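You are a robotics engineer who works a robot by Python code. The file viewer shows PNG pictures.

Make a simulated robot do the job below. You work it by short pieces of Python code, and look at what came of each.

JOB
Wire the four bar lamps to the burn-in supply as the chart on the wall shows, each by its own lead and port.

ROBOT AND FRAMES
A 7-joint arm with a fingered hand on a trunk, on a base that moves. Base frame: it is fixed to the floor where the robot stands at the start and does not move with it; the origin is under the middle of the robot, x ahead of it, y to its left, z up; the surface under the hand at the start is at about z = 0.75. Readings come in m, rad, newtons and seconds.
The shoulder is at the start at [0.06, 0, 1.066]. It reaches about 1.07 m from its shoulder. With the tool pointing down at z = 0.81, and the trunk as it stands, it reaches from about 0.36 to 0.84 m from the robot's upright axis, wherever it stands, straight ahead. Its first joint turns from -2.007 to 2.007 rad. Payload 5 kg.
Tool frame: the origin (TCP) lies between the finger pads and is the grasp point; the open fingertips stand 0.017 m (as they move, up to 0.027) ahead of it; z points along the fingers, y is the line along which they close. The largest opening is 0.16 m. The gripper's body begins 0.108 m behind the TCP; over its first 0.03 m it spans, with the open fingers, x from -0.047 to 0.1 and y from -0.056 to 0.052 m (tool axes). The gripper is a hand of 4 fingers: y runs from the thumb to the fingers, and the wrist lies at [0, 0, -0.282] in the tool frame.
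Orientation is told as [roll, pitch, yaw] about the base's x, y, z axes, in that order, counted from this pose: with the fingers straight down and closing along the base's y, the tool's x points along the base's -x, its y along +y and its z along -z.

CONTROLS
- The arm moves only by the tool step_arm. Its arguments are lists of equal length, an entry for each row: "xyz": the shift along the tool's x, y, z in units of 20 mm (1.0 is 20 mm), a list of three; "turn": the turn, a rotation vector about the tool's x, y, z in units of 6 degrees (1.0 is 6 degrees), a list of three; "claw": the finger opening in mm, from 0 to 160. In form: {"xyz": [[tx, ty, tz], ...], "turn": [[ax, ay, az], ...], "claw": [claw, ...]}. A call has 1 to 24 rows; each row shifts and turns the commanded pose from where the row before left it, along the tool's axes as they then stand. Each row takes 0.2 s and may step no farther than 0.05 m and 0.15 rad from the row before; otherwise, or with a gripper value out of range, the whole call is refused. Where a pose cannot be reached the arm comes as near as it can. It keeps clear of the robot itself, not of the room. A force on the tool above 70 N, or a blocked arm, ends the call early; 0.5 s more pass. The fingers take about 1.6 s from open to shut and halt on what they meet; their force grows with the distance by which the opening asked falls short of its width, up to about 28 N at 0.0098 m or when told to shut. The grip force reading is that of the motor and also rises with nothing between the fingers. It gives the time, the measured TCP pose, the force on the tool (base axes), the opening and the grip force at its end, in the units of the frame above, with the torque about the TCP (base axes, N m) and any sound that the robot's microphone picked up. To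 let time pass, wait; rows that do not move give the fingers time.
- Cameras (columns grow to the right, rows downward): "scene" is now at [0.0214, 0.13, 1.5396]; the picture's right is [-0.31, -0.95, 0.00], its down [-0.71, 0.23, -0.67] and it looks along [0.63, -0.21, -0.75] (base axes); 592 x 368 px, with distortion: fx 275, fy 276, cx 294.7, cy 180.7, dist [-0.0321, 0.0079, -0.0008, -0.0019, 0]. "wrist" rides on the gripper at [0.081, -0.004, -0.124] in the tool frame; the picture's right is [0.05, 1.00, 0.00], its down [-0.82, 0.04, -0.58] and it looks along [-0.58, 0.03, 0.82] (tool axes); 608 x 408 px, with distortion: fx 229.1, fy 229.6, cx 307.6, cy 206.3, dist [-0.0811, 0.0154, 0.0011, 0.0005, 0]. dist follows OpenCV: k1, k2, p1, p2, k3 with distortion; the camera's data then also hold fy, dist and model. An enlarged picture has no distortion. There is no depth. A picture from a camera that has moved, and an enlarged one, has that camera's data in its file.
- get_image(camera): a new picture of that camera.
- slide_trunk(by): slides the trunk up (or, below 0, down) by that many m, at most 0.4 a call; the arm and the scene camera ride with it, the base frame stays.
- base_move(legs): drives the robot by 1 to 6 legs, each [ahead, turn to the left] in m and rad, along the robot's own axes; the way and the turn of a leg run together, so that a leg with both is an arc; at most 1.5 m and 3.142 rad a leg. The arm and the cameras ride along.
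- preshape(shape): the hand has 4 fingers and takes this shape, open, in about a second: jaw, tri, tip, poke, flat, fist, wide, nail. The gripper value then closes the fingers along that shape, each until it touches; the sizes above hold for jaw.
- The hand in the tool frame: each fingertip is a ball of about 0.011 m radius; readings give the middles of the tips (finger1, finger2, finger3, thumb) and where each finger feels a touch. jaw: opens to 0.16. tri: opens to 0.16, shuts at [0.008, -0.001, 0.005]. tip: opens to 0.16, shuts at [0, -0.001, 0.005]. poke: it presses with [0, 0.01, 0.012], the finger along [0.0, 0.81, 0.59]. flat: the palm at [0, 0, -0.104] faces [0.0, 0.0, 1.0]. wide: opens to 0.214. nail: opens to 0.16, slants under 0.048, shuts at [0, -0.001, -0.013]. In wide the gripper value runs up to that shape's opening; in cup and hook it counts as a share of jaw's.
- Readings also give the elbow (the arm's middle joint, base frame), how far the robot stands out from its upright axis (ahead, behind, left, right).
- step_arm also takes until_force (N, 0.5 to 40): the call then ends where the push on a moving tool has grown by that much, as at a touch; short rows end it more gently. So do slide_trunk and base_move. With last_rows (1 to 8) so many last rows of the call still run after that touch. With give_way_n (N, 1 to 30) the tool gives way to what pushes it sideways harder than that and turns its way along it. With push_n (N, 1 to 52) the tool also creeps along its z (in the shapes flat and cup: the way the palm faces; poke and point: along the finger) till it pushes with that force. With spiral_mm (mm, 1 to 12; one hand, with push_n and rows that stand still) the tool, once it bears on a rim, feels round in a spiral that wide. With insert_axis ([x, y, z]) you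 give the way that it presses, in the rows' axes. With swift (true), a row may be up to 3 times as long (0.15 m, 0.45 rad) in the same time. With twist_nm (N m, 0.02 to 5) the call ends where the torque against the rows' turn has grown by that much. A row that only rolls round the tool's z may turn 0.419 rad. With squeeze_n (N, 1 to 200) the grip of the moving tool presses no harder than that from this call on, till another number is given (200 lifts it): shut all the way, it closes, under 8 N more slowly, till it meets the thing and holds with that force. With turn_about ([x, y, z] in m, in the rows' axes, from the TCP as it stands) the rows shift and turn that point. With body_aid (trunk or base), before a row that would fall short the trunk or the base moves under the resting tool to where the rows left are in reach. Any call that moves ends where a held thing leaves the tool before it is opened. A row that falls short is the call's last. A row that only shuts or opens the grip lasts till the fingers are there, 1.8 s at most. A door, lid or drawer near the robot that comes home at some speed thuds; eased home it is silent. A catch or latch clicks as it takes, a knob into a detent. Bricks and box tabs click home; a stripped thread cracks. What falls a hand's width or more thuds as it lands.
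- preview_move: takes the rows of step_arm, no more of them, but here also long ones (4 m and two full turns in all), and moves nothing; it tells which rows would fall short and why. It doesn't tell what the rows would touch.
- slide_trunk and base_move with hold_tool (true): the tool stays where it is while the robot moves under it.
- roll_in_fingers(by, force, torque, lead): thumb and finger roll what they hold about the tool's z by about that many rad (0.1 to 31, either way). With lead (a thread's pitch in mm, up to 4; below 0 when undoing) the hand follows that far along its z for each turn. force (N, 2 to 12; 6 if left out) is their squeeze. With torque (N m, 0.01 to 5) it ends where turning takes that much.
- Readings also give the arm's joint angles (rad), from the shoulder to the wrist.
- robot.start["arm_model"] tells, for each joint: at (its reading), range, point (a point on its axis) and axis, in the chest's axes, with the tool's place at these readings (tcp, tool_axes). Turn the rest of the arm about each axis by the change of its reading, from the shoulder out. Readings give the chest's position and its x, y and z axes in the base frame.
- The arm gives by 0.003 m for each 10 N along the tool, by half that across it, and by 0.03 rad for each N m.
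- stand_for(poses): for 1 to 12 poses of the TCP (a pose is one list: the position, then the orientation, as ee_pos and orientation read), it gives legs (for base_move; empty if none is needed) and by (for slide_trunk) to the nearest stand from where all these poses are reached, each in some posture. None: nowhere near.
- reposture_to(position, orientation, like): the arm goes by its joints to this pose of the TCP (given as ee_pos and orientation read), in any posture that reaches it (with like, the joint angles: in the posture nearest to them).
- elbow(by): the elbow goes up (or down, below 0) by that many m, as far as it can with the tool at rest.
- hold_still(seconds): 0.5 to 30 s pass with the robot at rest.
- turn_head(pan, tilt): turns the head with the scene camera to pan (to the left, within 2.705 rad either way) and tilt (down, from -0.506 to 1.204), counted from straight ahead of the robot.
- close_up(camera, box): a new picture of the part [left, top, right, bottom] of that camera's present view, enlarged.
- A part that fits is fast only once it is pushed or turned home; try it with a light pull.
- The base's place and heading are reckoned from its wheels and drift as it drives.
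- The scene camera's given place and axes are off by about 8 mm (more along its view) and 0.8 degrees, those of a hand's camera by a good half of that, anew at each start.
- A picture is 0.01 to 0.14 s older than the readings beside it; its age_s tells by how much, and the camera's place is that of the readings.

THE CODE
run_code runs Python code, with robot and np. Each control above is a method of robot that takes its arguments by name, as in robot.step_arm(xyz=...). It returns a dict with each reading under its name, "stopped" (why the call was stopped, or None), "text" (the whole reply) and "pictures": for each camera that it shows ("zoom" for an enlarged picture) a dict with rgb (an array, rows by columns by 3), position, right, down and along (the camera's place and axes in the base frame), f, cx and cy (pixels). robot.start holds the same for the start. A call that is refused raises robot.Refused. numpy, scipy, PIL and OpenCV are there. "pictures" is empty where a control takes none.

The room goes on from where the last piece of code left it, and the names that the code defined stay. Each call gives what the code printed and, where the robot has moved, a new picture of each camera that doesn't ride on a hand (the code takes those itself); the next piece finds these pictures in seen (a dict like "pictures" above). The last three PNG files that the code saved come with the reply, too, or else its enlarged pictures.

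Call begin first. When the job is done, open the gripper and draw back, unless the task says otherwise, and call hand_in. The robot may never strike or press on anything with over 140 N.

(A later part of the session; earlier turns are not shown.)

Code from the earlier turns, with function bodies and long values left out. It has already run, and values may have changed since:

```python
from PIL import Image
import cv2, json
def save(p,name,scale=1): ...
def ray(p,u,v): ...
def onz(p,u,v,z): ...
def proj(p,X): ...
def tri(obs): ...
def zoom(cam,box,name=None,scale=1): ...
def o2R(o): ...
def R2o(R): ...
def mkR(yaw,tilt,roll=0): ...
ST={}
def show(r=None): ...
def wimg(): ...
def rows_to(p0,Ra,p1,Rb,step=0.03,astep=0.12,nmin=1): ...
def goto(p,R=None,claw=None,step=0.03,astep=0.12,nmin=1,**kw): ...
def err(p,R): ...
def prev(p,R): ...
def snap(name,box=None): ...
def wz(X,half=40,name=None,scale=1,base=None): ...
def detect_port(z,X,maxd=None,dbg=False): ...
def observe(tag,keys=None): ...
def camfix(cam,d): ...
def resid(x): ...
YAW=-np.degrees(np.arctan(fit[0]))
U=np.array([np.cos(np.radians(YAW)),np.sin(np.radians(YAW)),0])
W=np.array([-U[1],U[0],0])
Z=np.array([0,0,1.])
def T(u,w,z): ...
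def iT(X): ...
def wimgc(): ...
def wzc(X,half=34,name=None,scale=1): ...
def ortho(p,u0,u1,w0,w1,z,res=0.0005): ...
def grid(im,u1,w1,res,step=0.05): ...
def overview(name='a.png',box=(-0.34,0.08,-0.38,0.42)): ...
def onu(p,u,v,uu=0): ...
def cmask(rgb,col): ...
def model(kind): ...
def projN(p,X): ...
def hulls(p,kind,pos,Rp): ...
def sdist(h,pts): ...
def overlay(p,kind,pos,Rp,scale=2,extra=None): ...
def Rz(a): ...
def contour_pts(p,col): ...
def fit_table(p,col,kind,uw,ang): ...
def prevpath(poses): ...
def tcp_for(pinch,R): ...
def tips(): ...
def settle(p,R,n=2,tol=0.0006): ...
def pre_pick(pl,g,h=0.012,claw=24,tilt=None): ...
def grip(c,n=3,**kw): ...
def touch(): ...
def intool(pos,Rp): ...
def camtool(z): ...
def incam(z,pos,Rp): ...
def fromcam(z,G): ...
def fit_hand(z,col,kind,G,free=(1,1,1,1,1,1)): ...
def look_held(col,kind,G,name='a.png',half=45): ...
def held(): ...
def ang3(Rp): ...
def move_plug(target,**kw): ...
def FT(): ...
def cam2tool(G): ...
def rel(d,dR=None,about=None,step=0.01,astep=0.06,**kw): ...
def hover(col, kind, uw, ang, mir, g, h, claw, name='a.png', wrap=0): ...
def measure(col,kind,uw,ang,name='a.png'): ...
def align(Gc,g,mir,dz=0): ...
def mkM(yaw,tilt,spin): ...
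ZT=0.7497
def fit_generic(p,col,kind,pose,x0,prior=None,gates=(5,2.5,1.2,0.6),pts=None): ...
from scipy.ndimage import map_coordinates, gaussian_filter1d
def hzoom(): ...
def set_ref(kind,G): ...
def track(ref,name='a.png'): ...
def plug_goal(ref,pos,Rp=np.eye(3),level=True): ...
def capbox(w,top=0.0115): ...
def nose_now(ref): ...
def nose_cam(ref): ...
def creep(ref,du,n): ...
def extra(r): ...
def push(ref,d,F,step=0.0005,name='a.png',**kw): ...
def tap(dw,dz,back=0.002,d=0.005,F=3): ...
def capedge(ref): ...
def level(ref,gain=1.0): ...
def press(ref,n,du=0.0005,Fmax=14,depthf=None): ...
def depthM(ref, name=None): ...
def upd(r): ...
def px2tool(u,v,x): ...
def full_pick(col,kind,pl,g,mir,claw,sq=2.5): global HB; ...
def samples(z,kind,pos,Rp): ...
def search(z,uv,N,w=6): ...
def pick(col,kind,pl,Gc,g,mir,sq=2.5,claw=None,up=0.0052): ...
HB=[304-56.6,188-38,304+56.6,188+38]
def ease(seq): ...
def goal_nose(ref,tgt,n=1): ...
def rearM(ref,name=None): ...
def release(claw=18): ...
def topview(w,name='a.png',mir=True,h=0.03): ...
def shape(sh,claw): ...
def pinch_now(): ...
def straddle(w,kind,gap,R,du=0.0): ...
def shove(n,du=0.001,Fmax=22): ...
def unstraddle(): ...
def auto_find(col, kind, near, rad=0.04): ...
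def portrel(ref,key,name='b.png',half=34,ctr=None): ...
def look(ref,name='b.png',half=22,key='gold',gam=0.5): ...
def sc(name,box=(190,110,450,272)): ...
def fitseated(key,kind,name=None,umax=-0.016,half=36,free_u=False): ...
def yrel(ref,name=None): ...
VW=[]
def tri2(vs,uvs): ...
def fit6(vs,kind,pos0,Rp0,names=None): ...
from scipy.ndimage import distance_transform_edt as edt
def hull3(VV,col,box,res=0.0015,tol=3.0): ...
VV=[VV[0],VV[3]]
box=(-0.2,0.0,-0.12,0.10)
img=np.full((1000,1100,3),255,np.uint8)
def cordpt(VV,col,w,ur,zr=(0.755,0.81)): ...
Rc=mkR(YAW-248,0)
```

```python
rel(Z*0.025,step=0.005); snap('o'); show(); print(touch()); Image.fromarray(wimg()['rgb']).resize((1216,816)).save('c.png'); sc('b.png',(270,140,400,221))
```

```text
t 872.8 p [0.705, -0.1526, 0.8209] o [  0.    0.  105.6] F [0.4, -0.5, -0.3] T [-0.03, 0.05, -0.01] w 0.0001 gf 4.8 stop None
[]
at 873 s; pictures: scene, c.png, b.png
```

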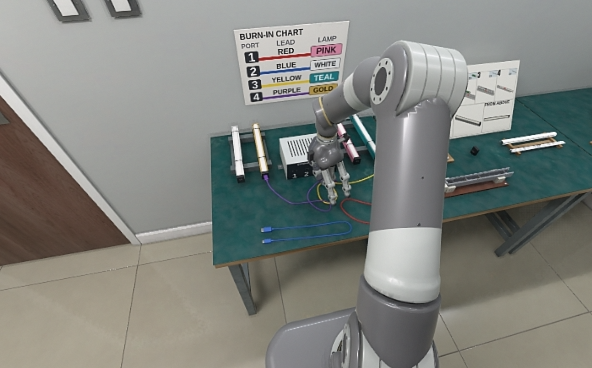

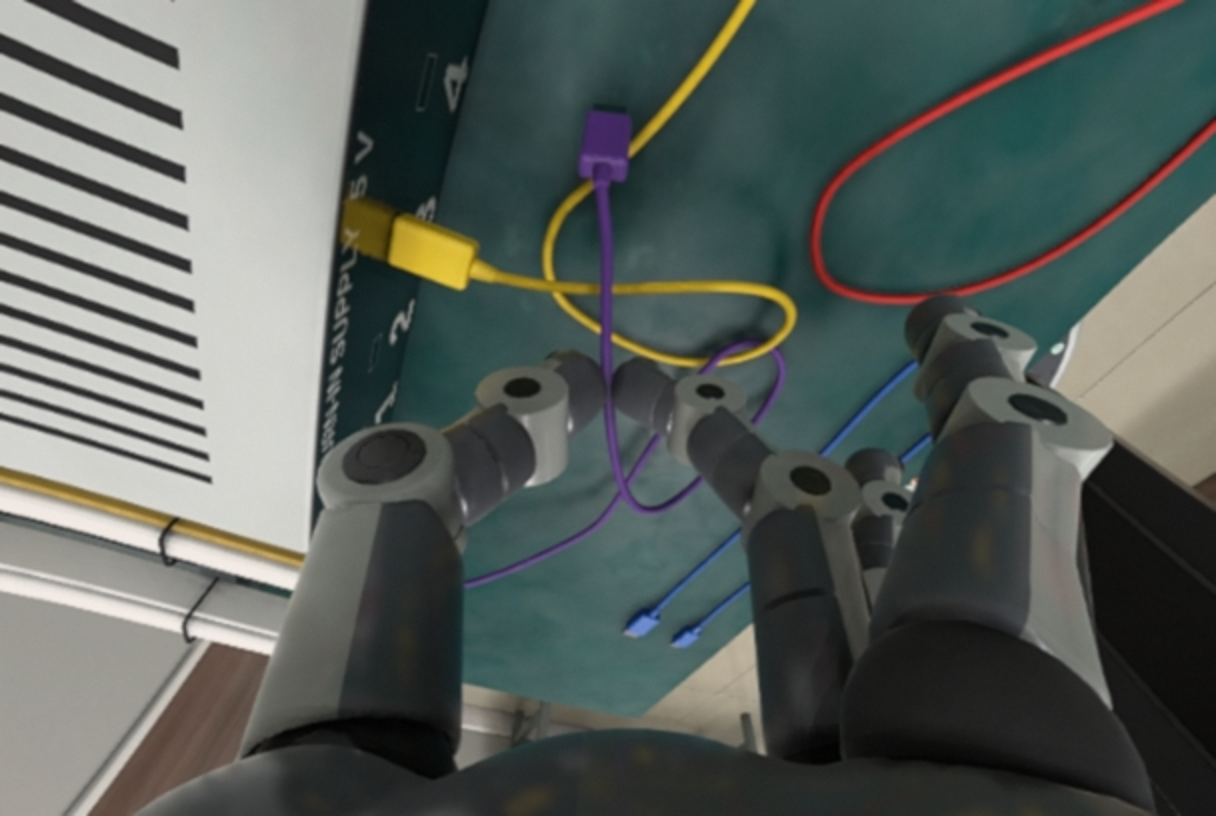

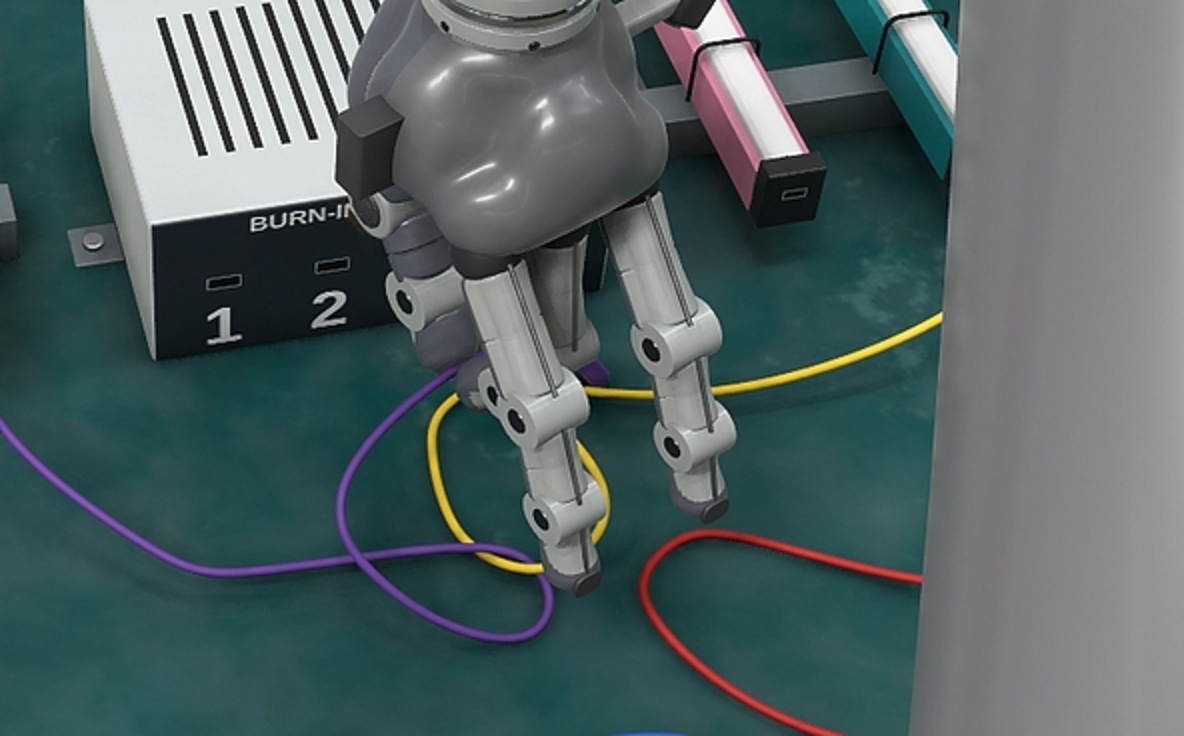

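```python
grip(0,2,squeeze_n=8)
for (u,w,z_,h),nm in zip([(-0.088,-0.005,0.865,-65),(-0.115,0.05,0.87,-15),(-0.15,0.11,0.865,45)],['a.png','b.png','c.png']):
    r=goto(T(u,w,z_),mkR(YAW-180+h,0),step=0.008,astep=0.07,until_force=3); snap('o'); print(FT()); sc(nm,(215,140,375,240))
    if r['stopped']: break
Image.fromarray(wimg()['rgb']).resize((1216,816)).save('d.png')
```

```text
[-0.1  0.2  0.2]
[ 0.1 -0.5  0.2]
[-0.1 -0.4 -0.2]
at 885 s; pictures: scene, b.png, c.png, d.png
```

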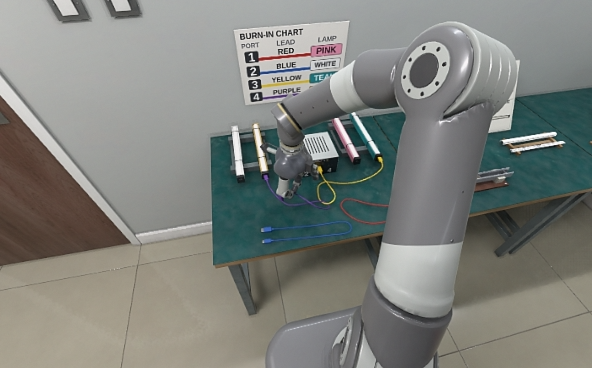

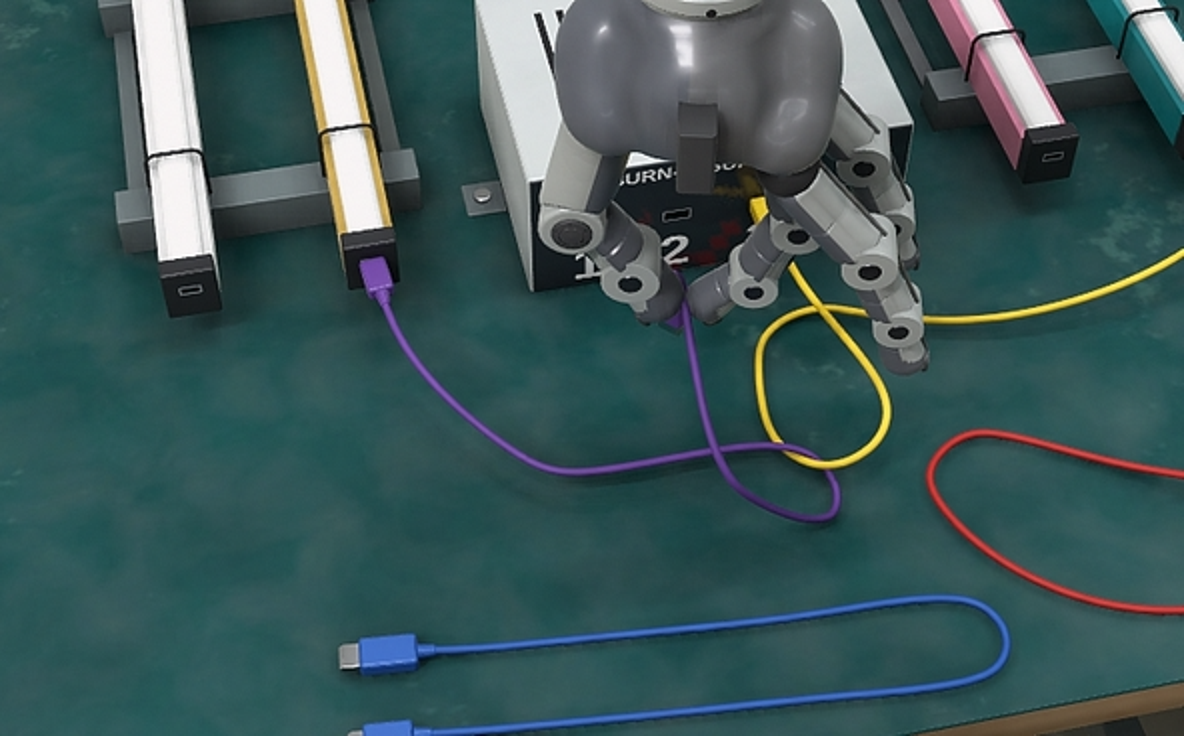

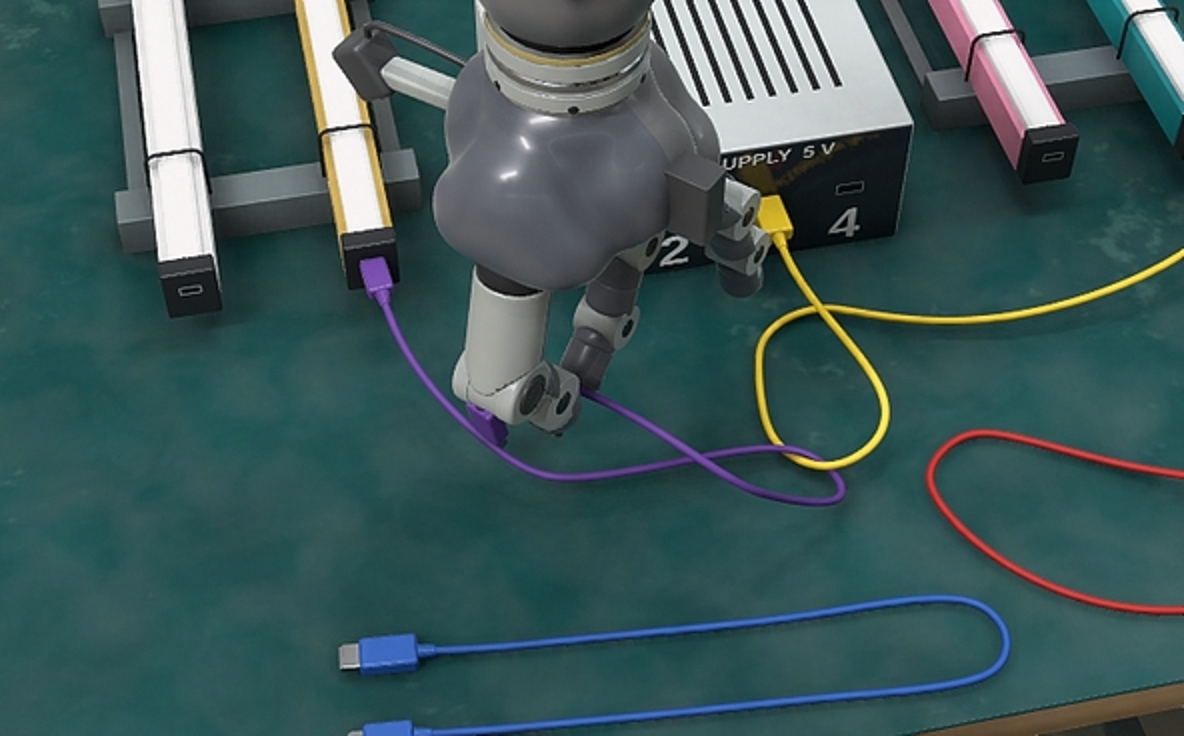

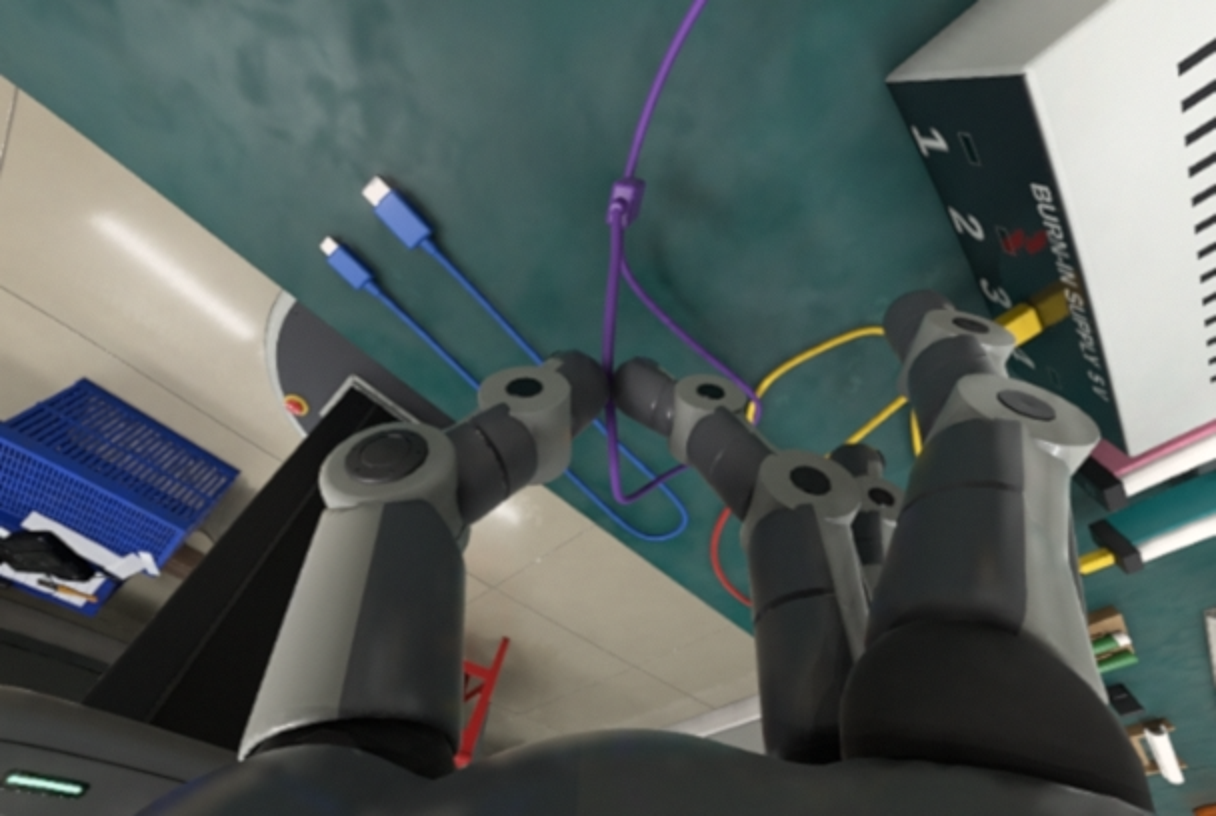

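```python
print(prevpath([(T(-0.15,0.17,0.85),mkR(YAW-180+85,-15)),(T(-0.15,0.195,0.82),mkR(YAW-180+102,-35)),(T(-0.15,0.195,0.785),mkR(YAW-180+102,-25))]))
for (u,w,z_,h,t),nm in zip([(-0.15,0.16,0.855,85,-15),(-0.15,0.19,0.835,102,-35)],['a.png','b.png']):
    r=goto(T(u,w,z_),mkR(YAW-180+h,t),step=0.008,astep=0.07,until_force=3); snap('o'); print(FT()); sc(nm,(205,150,365,250))
    if r['stopped']: break
Image.fromarray(wimg()['rgb']).resize((1216,816)).save('d.png')
```

```text
[2, 3, 4]every row is in reach
fingertips at the last pose, as now bent (base frame): [[0.749, 0.098, 0.794], [0.668, 0.063, 0.779], [0.755, 0.044, 0.769], [0.645, 0.06, 0.78]]
[-0.1 -0.4 -0.1]
[ 0.2 -0.1 -0.2]
at 892 s; pictures: scene, a.png, b.png, d.png
```

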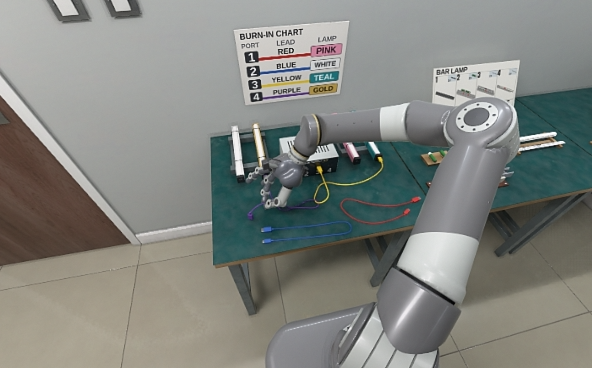

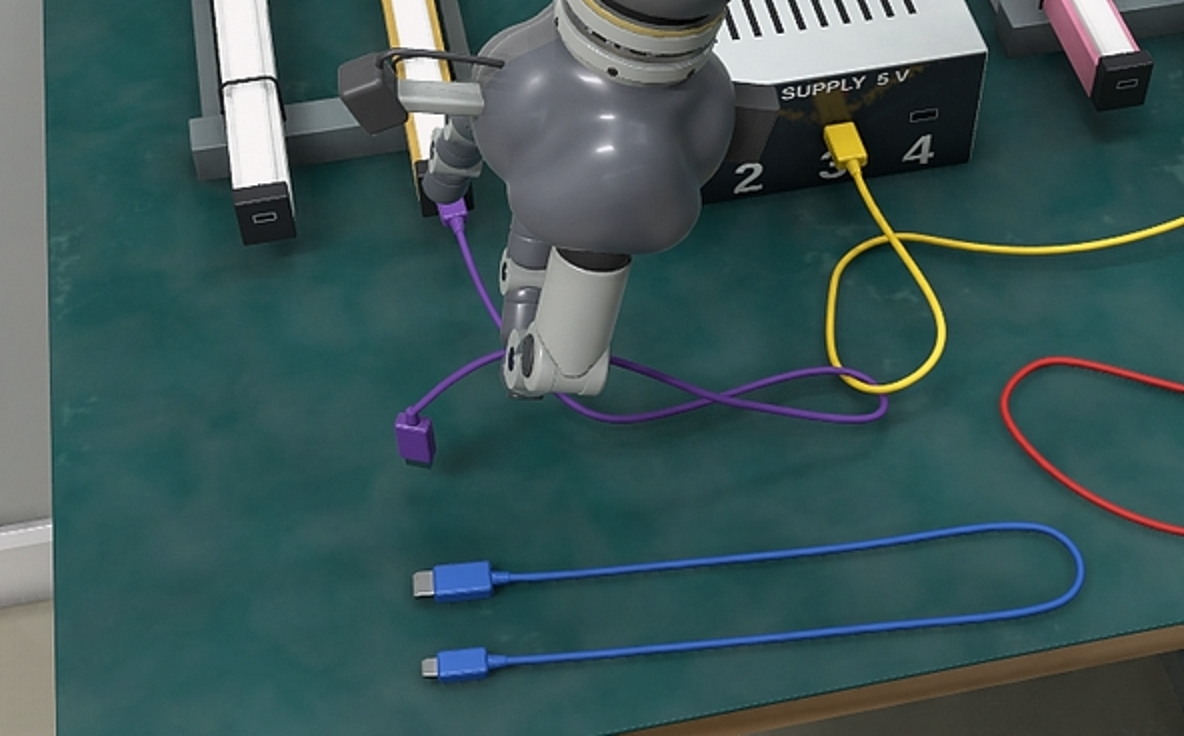

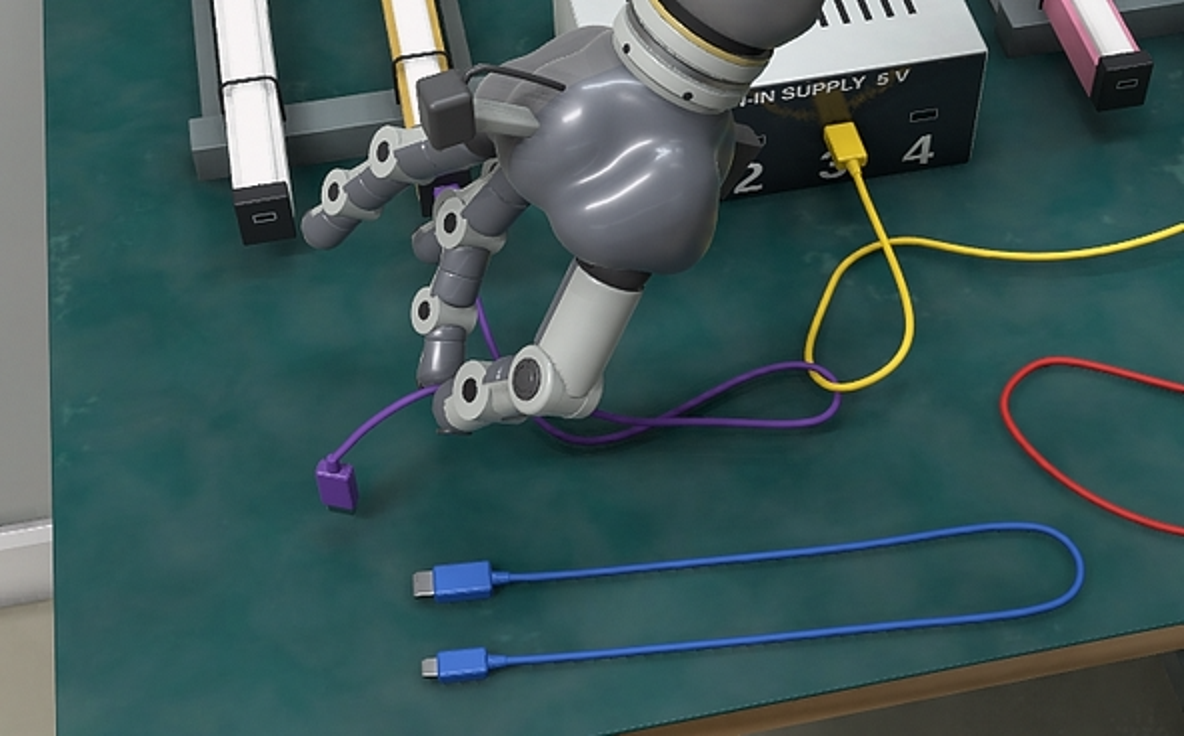

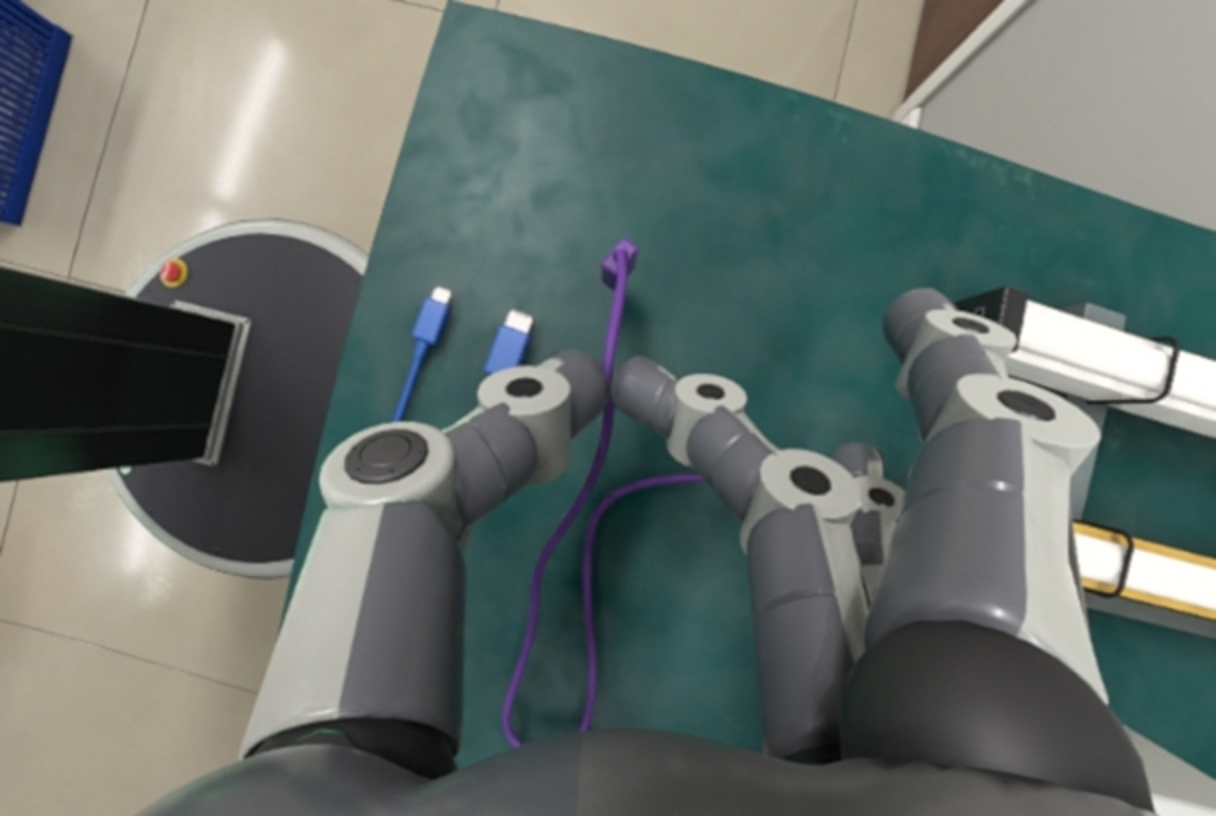

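```python
for (u,w,z_,h,t,ro),nm in zip([(-0.148,0.207,0.826,102,-25,8),(-0.146,0.20,0.812,102,-15,15),(-0.143,0.18,0.797,102,-5,18),(-0.143,0.172,0.782,102,0,20)],['x.png','a.png','b.png','c.png']):
    r=goto(T(u,w,z_),mkR(YAW-180+h,t,ro),step=0.004,astep=0.06,until_force=3); snap('o'); print(FT(),touch()); sc(nm,(215,170,335,245))
    if r['stopped']: break
Image.fromarray(wimg()['rgb']).resize((1216,816)).save('d.png')
```

```text
[ 0.3 -0.  -0.1] []
[-0.  -0.3 -0.1] []
[-0.2 -0.3 -0. ] []
[ 0.1  0.4 -0.3] []
at 900 s; pictures: scene, b.png, c.png, d.png
```

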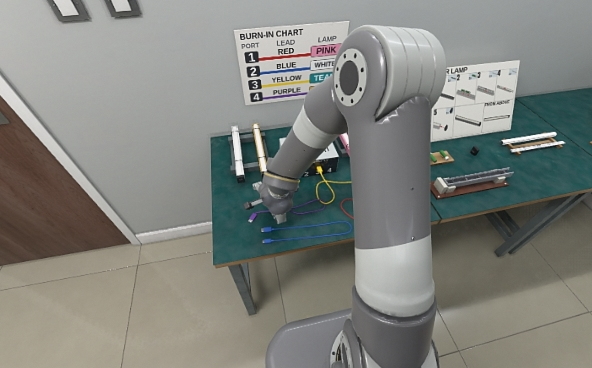

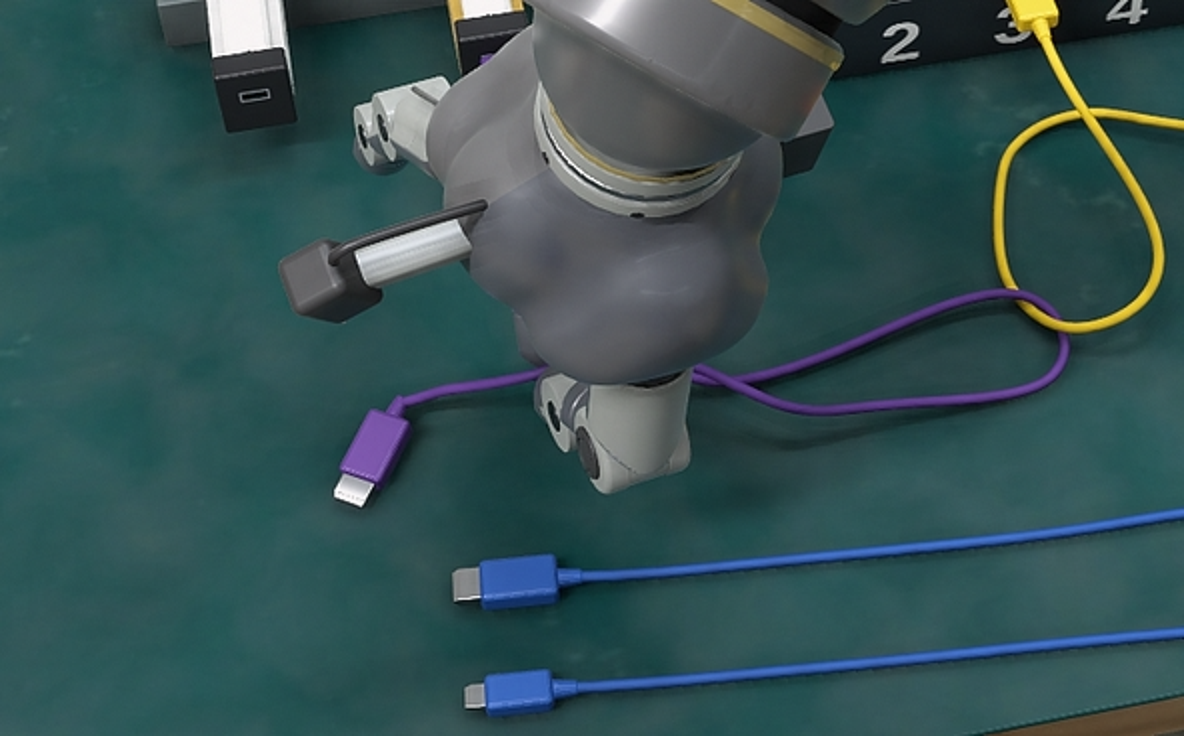

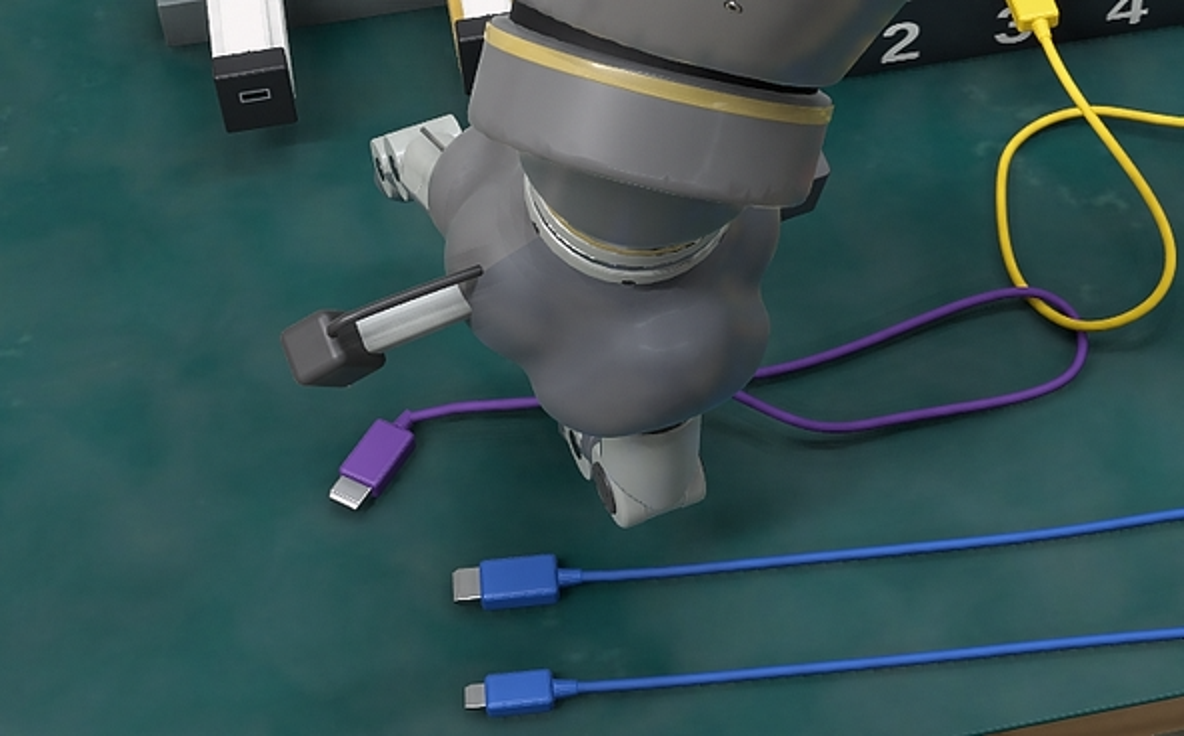

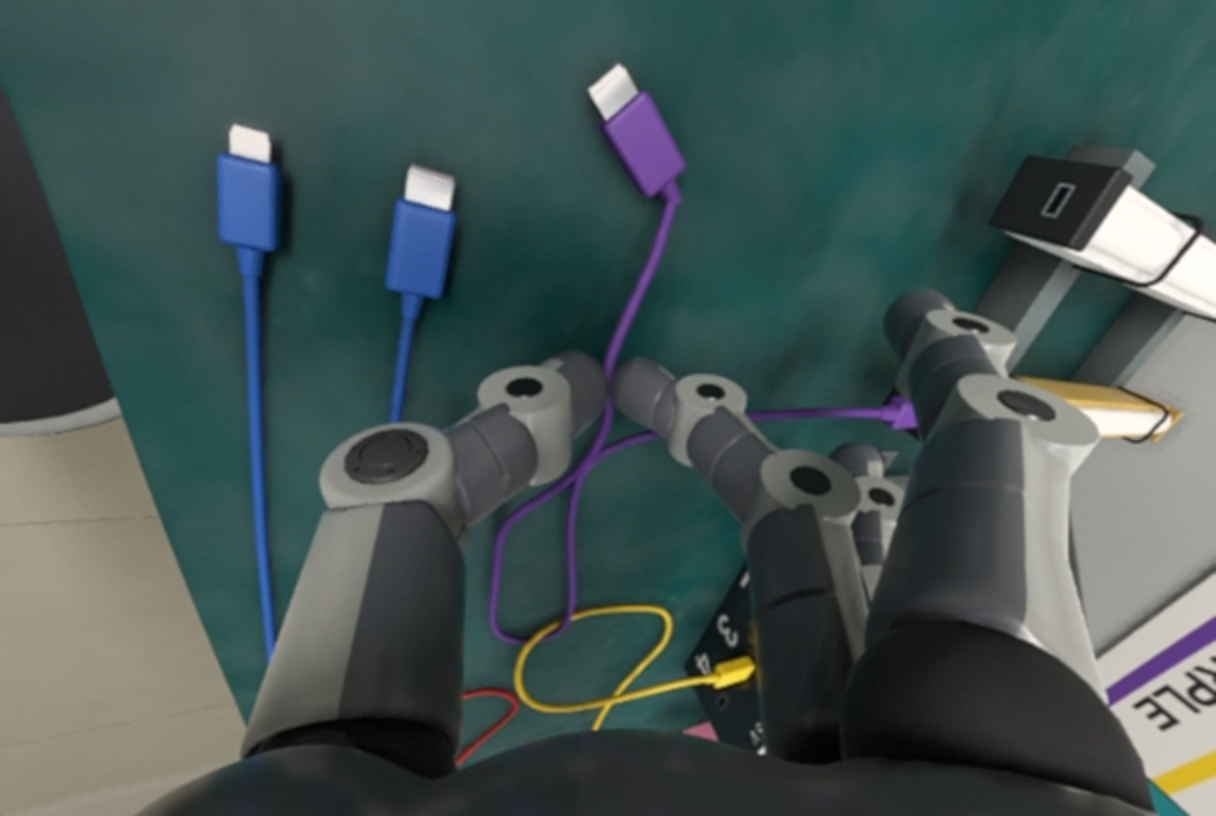

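```python
goto(T(-0.146,0.174,0.772),step=0.004,until_force=2.5); ease([5,3]); grip(16,3); snap('o'); print(FT(),touch())
rel(Z*0.06,step=0.008); goto(T(-0.16,0.24,0.90),mkR(YAW-60,0),step=0.02); shape('nail',20); snap('o')
uw,an=auto_find('purple','A',np.array([-0.165,0.255])); z1=wzc(T(uw[0],uw[1],ZT),45)
pl,Gc=hover('purple','A',uw,an,True,0.017,0.06,20); z2=wzc(T(uw[0],uw[1],ZT),45)
pp,Rp=fit6([z1,z2],'A',pl[0],pl[1],['b.png','c.png'])
```

```text
STOP stopped in row 3: the force on the tool changed by as much as was asked; the commanded pose now lies on the row's line, as far along as the tool got
[1.3 0.3 4.4] ['touch: [-, -, -, [-0.0042, -0.0228, 0.0192]]']
[(np.float64(0.025618870085691647), array([-0.15186762,  0.25279014]), np.float64(143.99230186830985), 427.0499999999999)]
purple A front at [-0.1504  0.2538  0.7537] ang 144.6 n 386 rms 0.14
fit [-0.1572  0.2578  0.7702] [  5.3  -3.1 144.6] mad 0.26
at 917 s; pictures: scene, a.png, b.png, c.png
```

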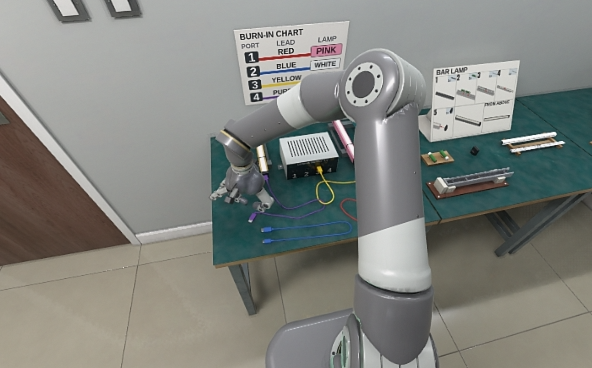

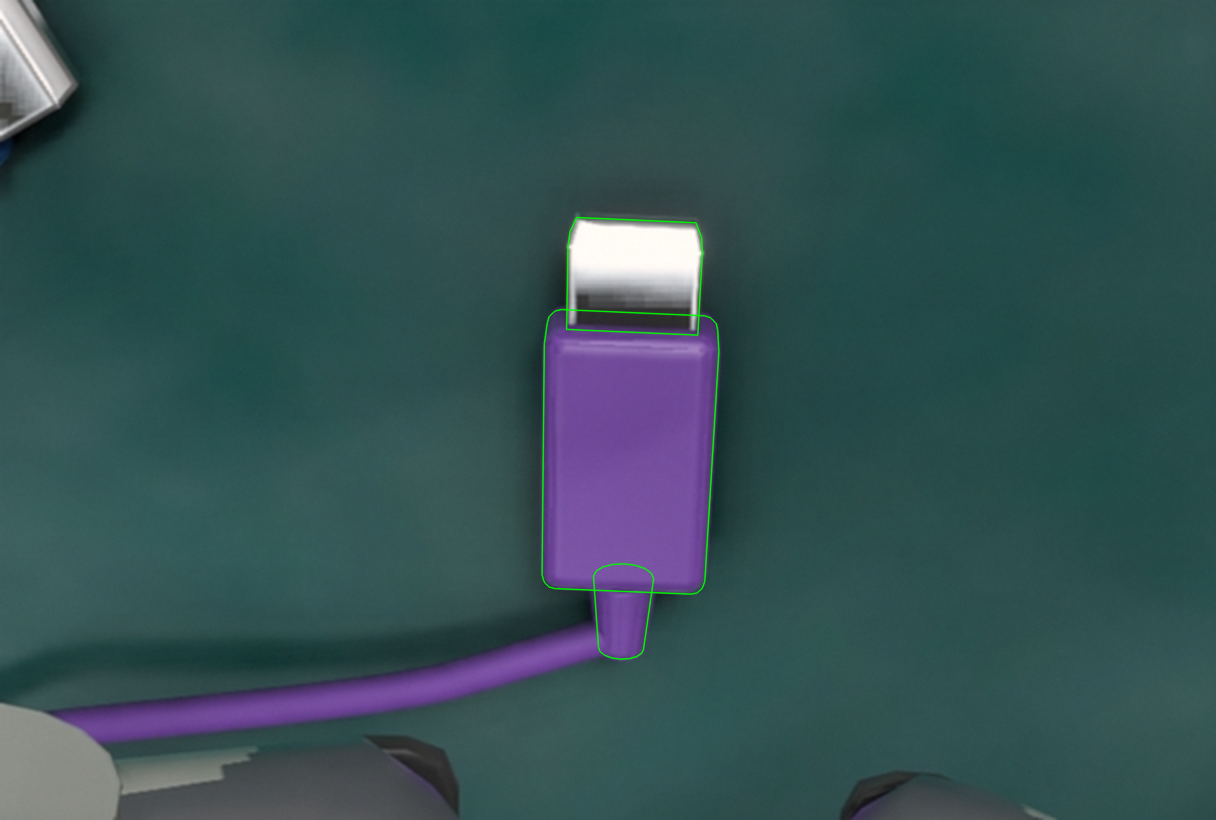

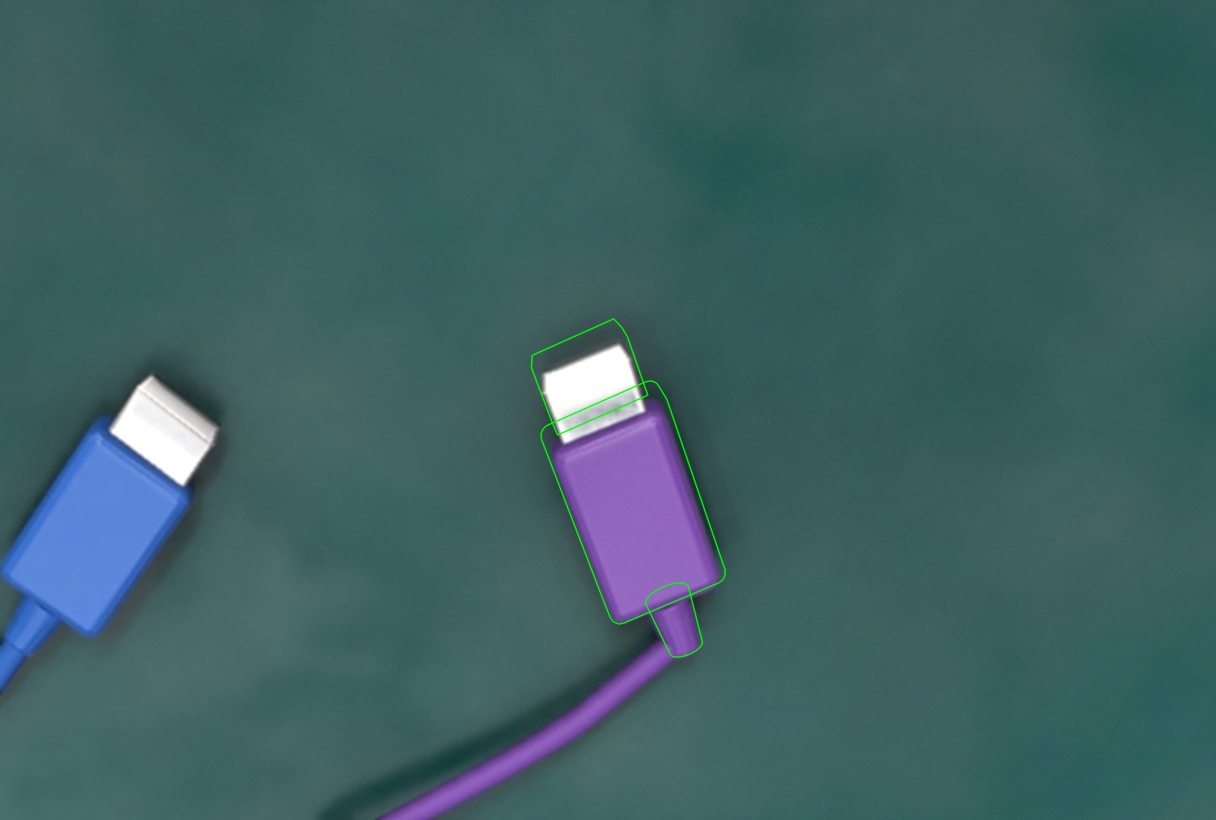

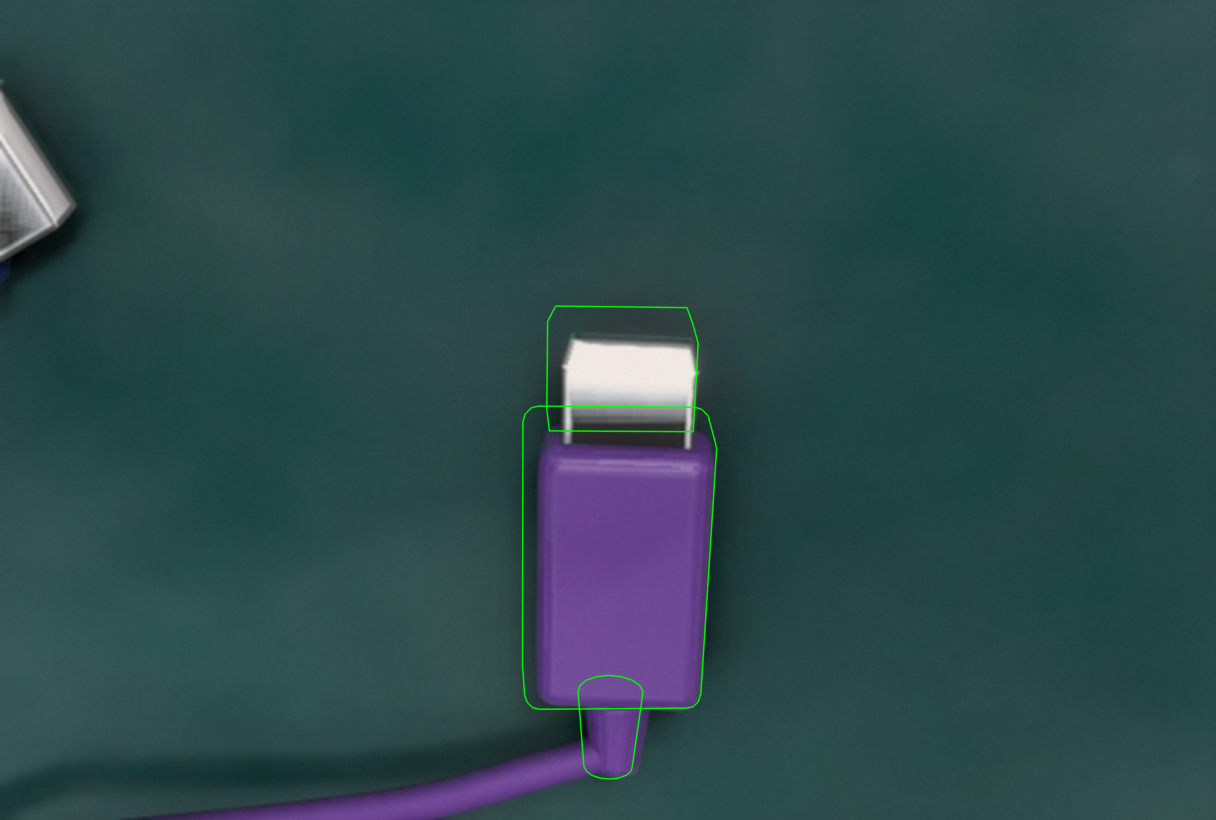

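```python
def full_pick(col,kind,pl,g,mir,claw,sq=2.5,up=0.0052,v=None):
    global HB
    v=v or (192 if mir else 212)
    HB=[304-56.6,v-38,304+56.6,v+38]
    a=Rz(np.radians(YAW+pl[2])); c=pl[0]-a[:,0]*g; c[2]=ZT+0.022
    R=mkR(YAW+pl[2]+(180 if mir else 0),0); goto(c-R@np.array([0,-0.0012,0]),R,claw=claw,step=0.01,until_force=5); snap('o')
    pl,Gc=measure(col,kind,iT(pl[0]),pl[2],None); align(Gc,g,mir,-0.009); snap('o')
    pl,Gc=measure(col,kind,iT(pl[0]),pl[2],None)
    G=pick(col,kind,pl,Gc,g,mir,sq,up=up); return set_ref(kind,G)
REF=full_pick('purple','A',pl,0.017,True,20,sq=3,up=0.0043)
rel(Z*0.012,step=0.004); snap('o'); show(); track(REF,'b.png')
```

```text
purple A front at [-0.1536  0.2541  0.7537] ang 144.5 n 450 rms 0.13
align mm [ 2.4 -3.3 19.8] dyaw -0.0
purple A front at [-0.1511  0.253   0.7537] ang 144.6 n 463 rms 0.1
align mm [-0.8 -0.5 11.5] dyaw 0.0
STOP stopped in row 18: the force on the tool changed by as much as was asked; the commanded pose now lies on the row's line, as far along as the tool got
t 924.9 p [0.6773, 0.1065, 0.7487] o [  0.1  -0.1 -41.3] F [-0.5, 0.1, 2.4] T [0.0, 0.01, -0.01] w 0.0198 gf 0.0 stop stopped in row 18: the force on the tool changed by as much as was asked; the commanded pose now lies on the row's line, as far along as the tool got
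['touch: [-, [0.002, 0.0169, -0.0013], -, [-0.0001, -0.0227, -0.0008]]']
t 928.1 p [0.6782, 0.1055, 0.7528] o [  0.2  -0.3 -41.4] F [0.3, 1.4, 3.3] T [0.09, -0.14, 0.02] w 0.0086 gf 3.0 stop None
[[0.0294, 0.1146, -0.0064], [0.0004, 0.0136, -0.0121], [-0.0299, 0.113, -0.0054], [0.0005, -0.019, -0.0141]] ['touch: [-, [-0.0005, 0.0066, -0.0043], [-0.03, 0.1117, 0.0036], [0.0004, -0.0098, -0.0038]]']
purple A front at [-0.1535  0.2537  0.7537] ang 144.8 n 401 rms 0.17
in tool [19.6 -1.8 -1. ]
t 929.8 p [0.677, 0.1074, 0.7638] o [ -0.1  -0.2 -41.3] F [0.3, -0.4, -0.1] T [-0.03, 0.04, -0.03] w 0.0081 gf 3.3 stop None
slip [-0.07  0.06 -0.8   1.68  0.18 -0.02] n 187 mad px 0.02 | plug [-0.1547  0.254   0.7641] [1.900e+00 1.000e-01 1.448e+02]
at 930 s; pictures: scene, a.png, b.png
```

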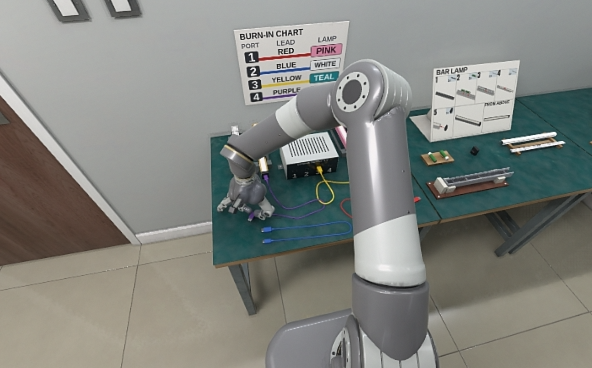

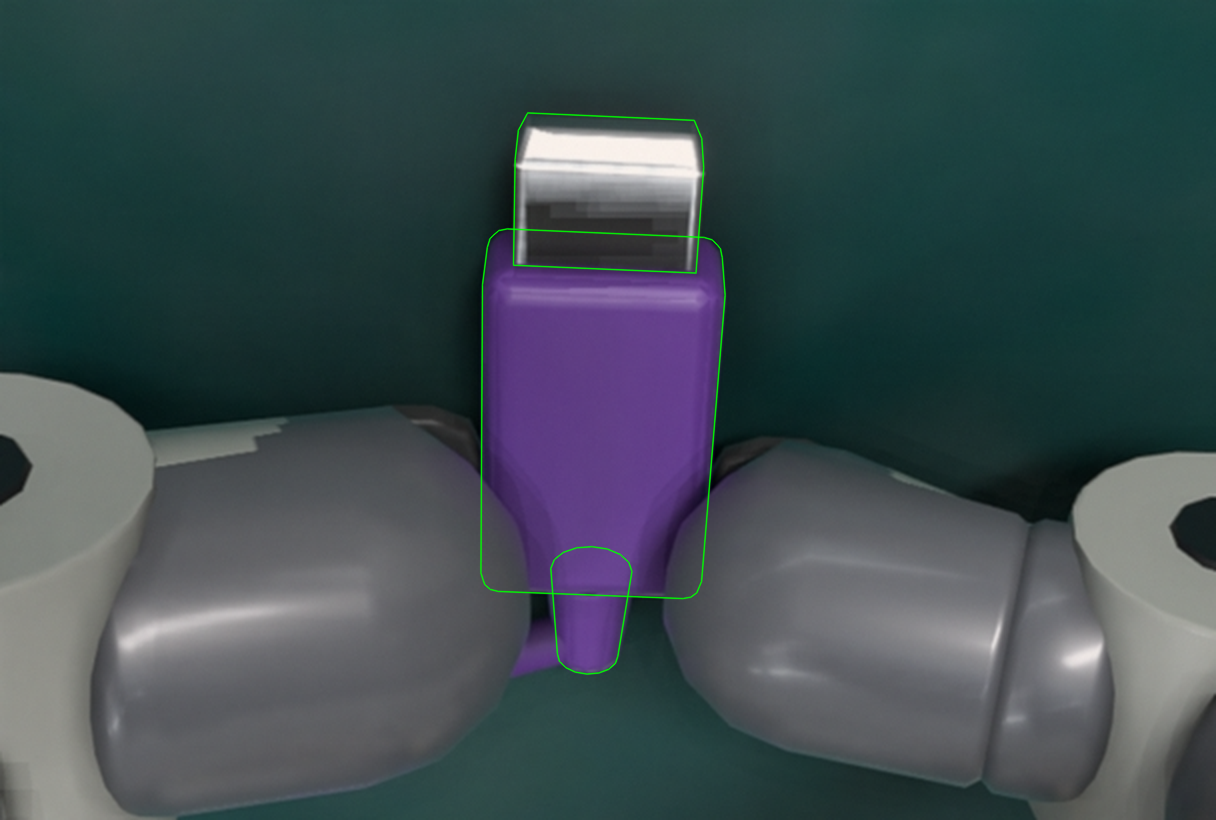

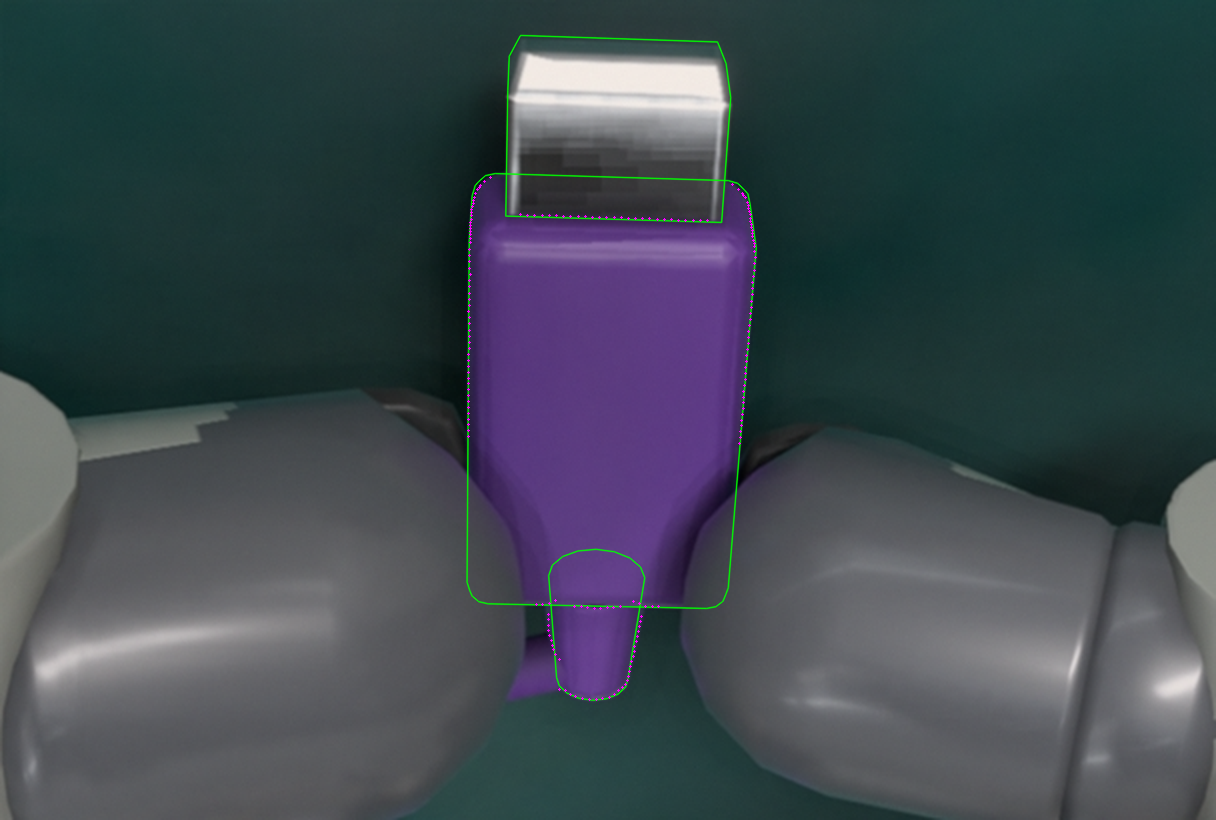

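```python
rel(Z*0.02,step=0.006); ease([5,8]); snap('o'); track(REF,None)
for (u,w,z,a),nm in zip([(-0.15,0.275,0.80,100),(-0.135,0.28,0.81,70)],['a.png','b.png']):
    p,R=plug_goal(REF,T(u,w,z),Rz(np.radians(a))); r=goto(p,R,step=0.008,astep=0.07,until_force=3); snap('o'); print(FT()); track(REF,nm)
    if r['stopped']: break
sc('c.png',(205,150,365,250))
```

```text
slip [-0.3  -0.18 -1.64  1.77  0.41 -0.11] n 187 mad px 0.02 | plug [-0.1534  0.2534  0.7841] [  2.    0.4 144.8]
[-0.1  0.1 -0.3]
slip [-0.44 -0.17 -1.85  1.64  0.87 -0.04] n 181 mad px 0.22 | plug [-0.1498  0.2741  0.7969] [1.000e-01 4.000e-01 1.004e+02]
[ 0.1 -0.3 -0.6]
slip [-0.4  -0.2  -1.8   1.61  0.51  0.01] n 182 mad px 0.24 | plug [-0.1345  0.2786  0.8092] [-0.2 -0.3 70. ]
at 939 s; pictures: scene, a.png, b.png, c.png
```

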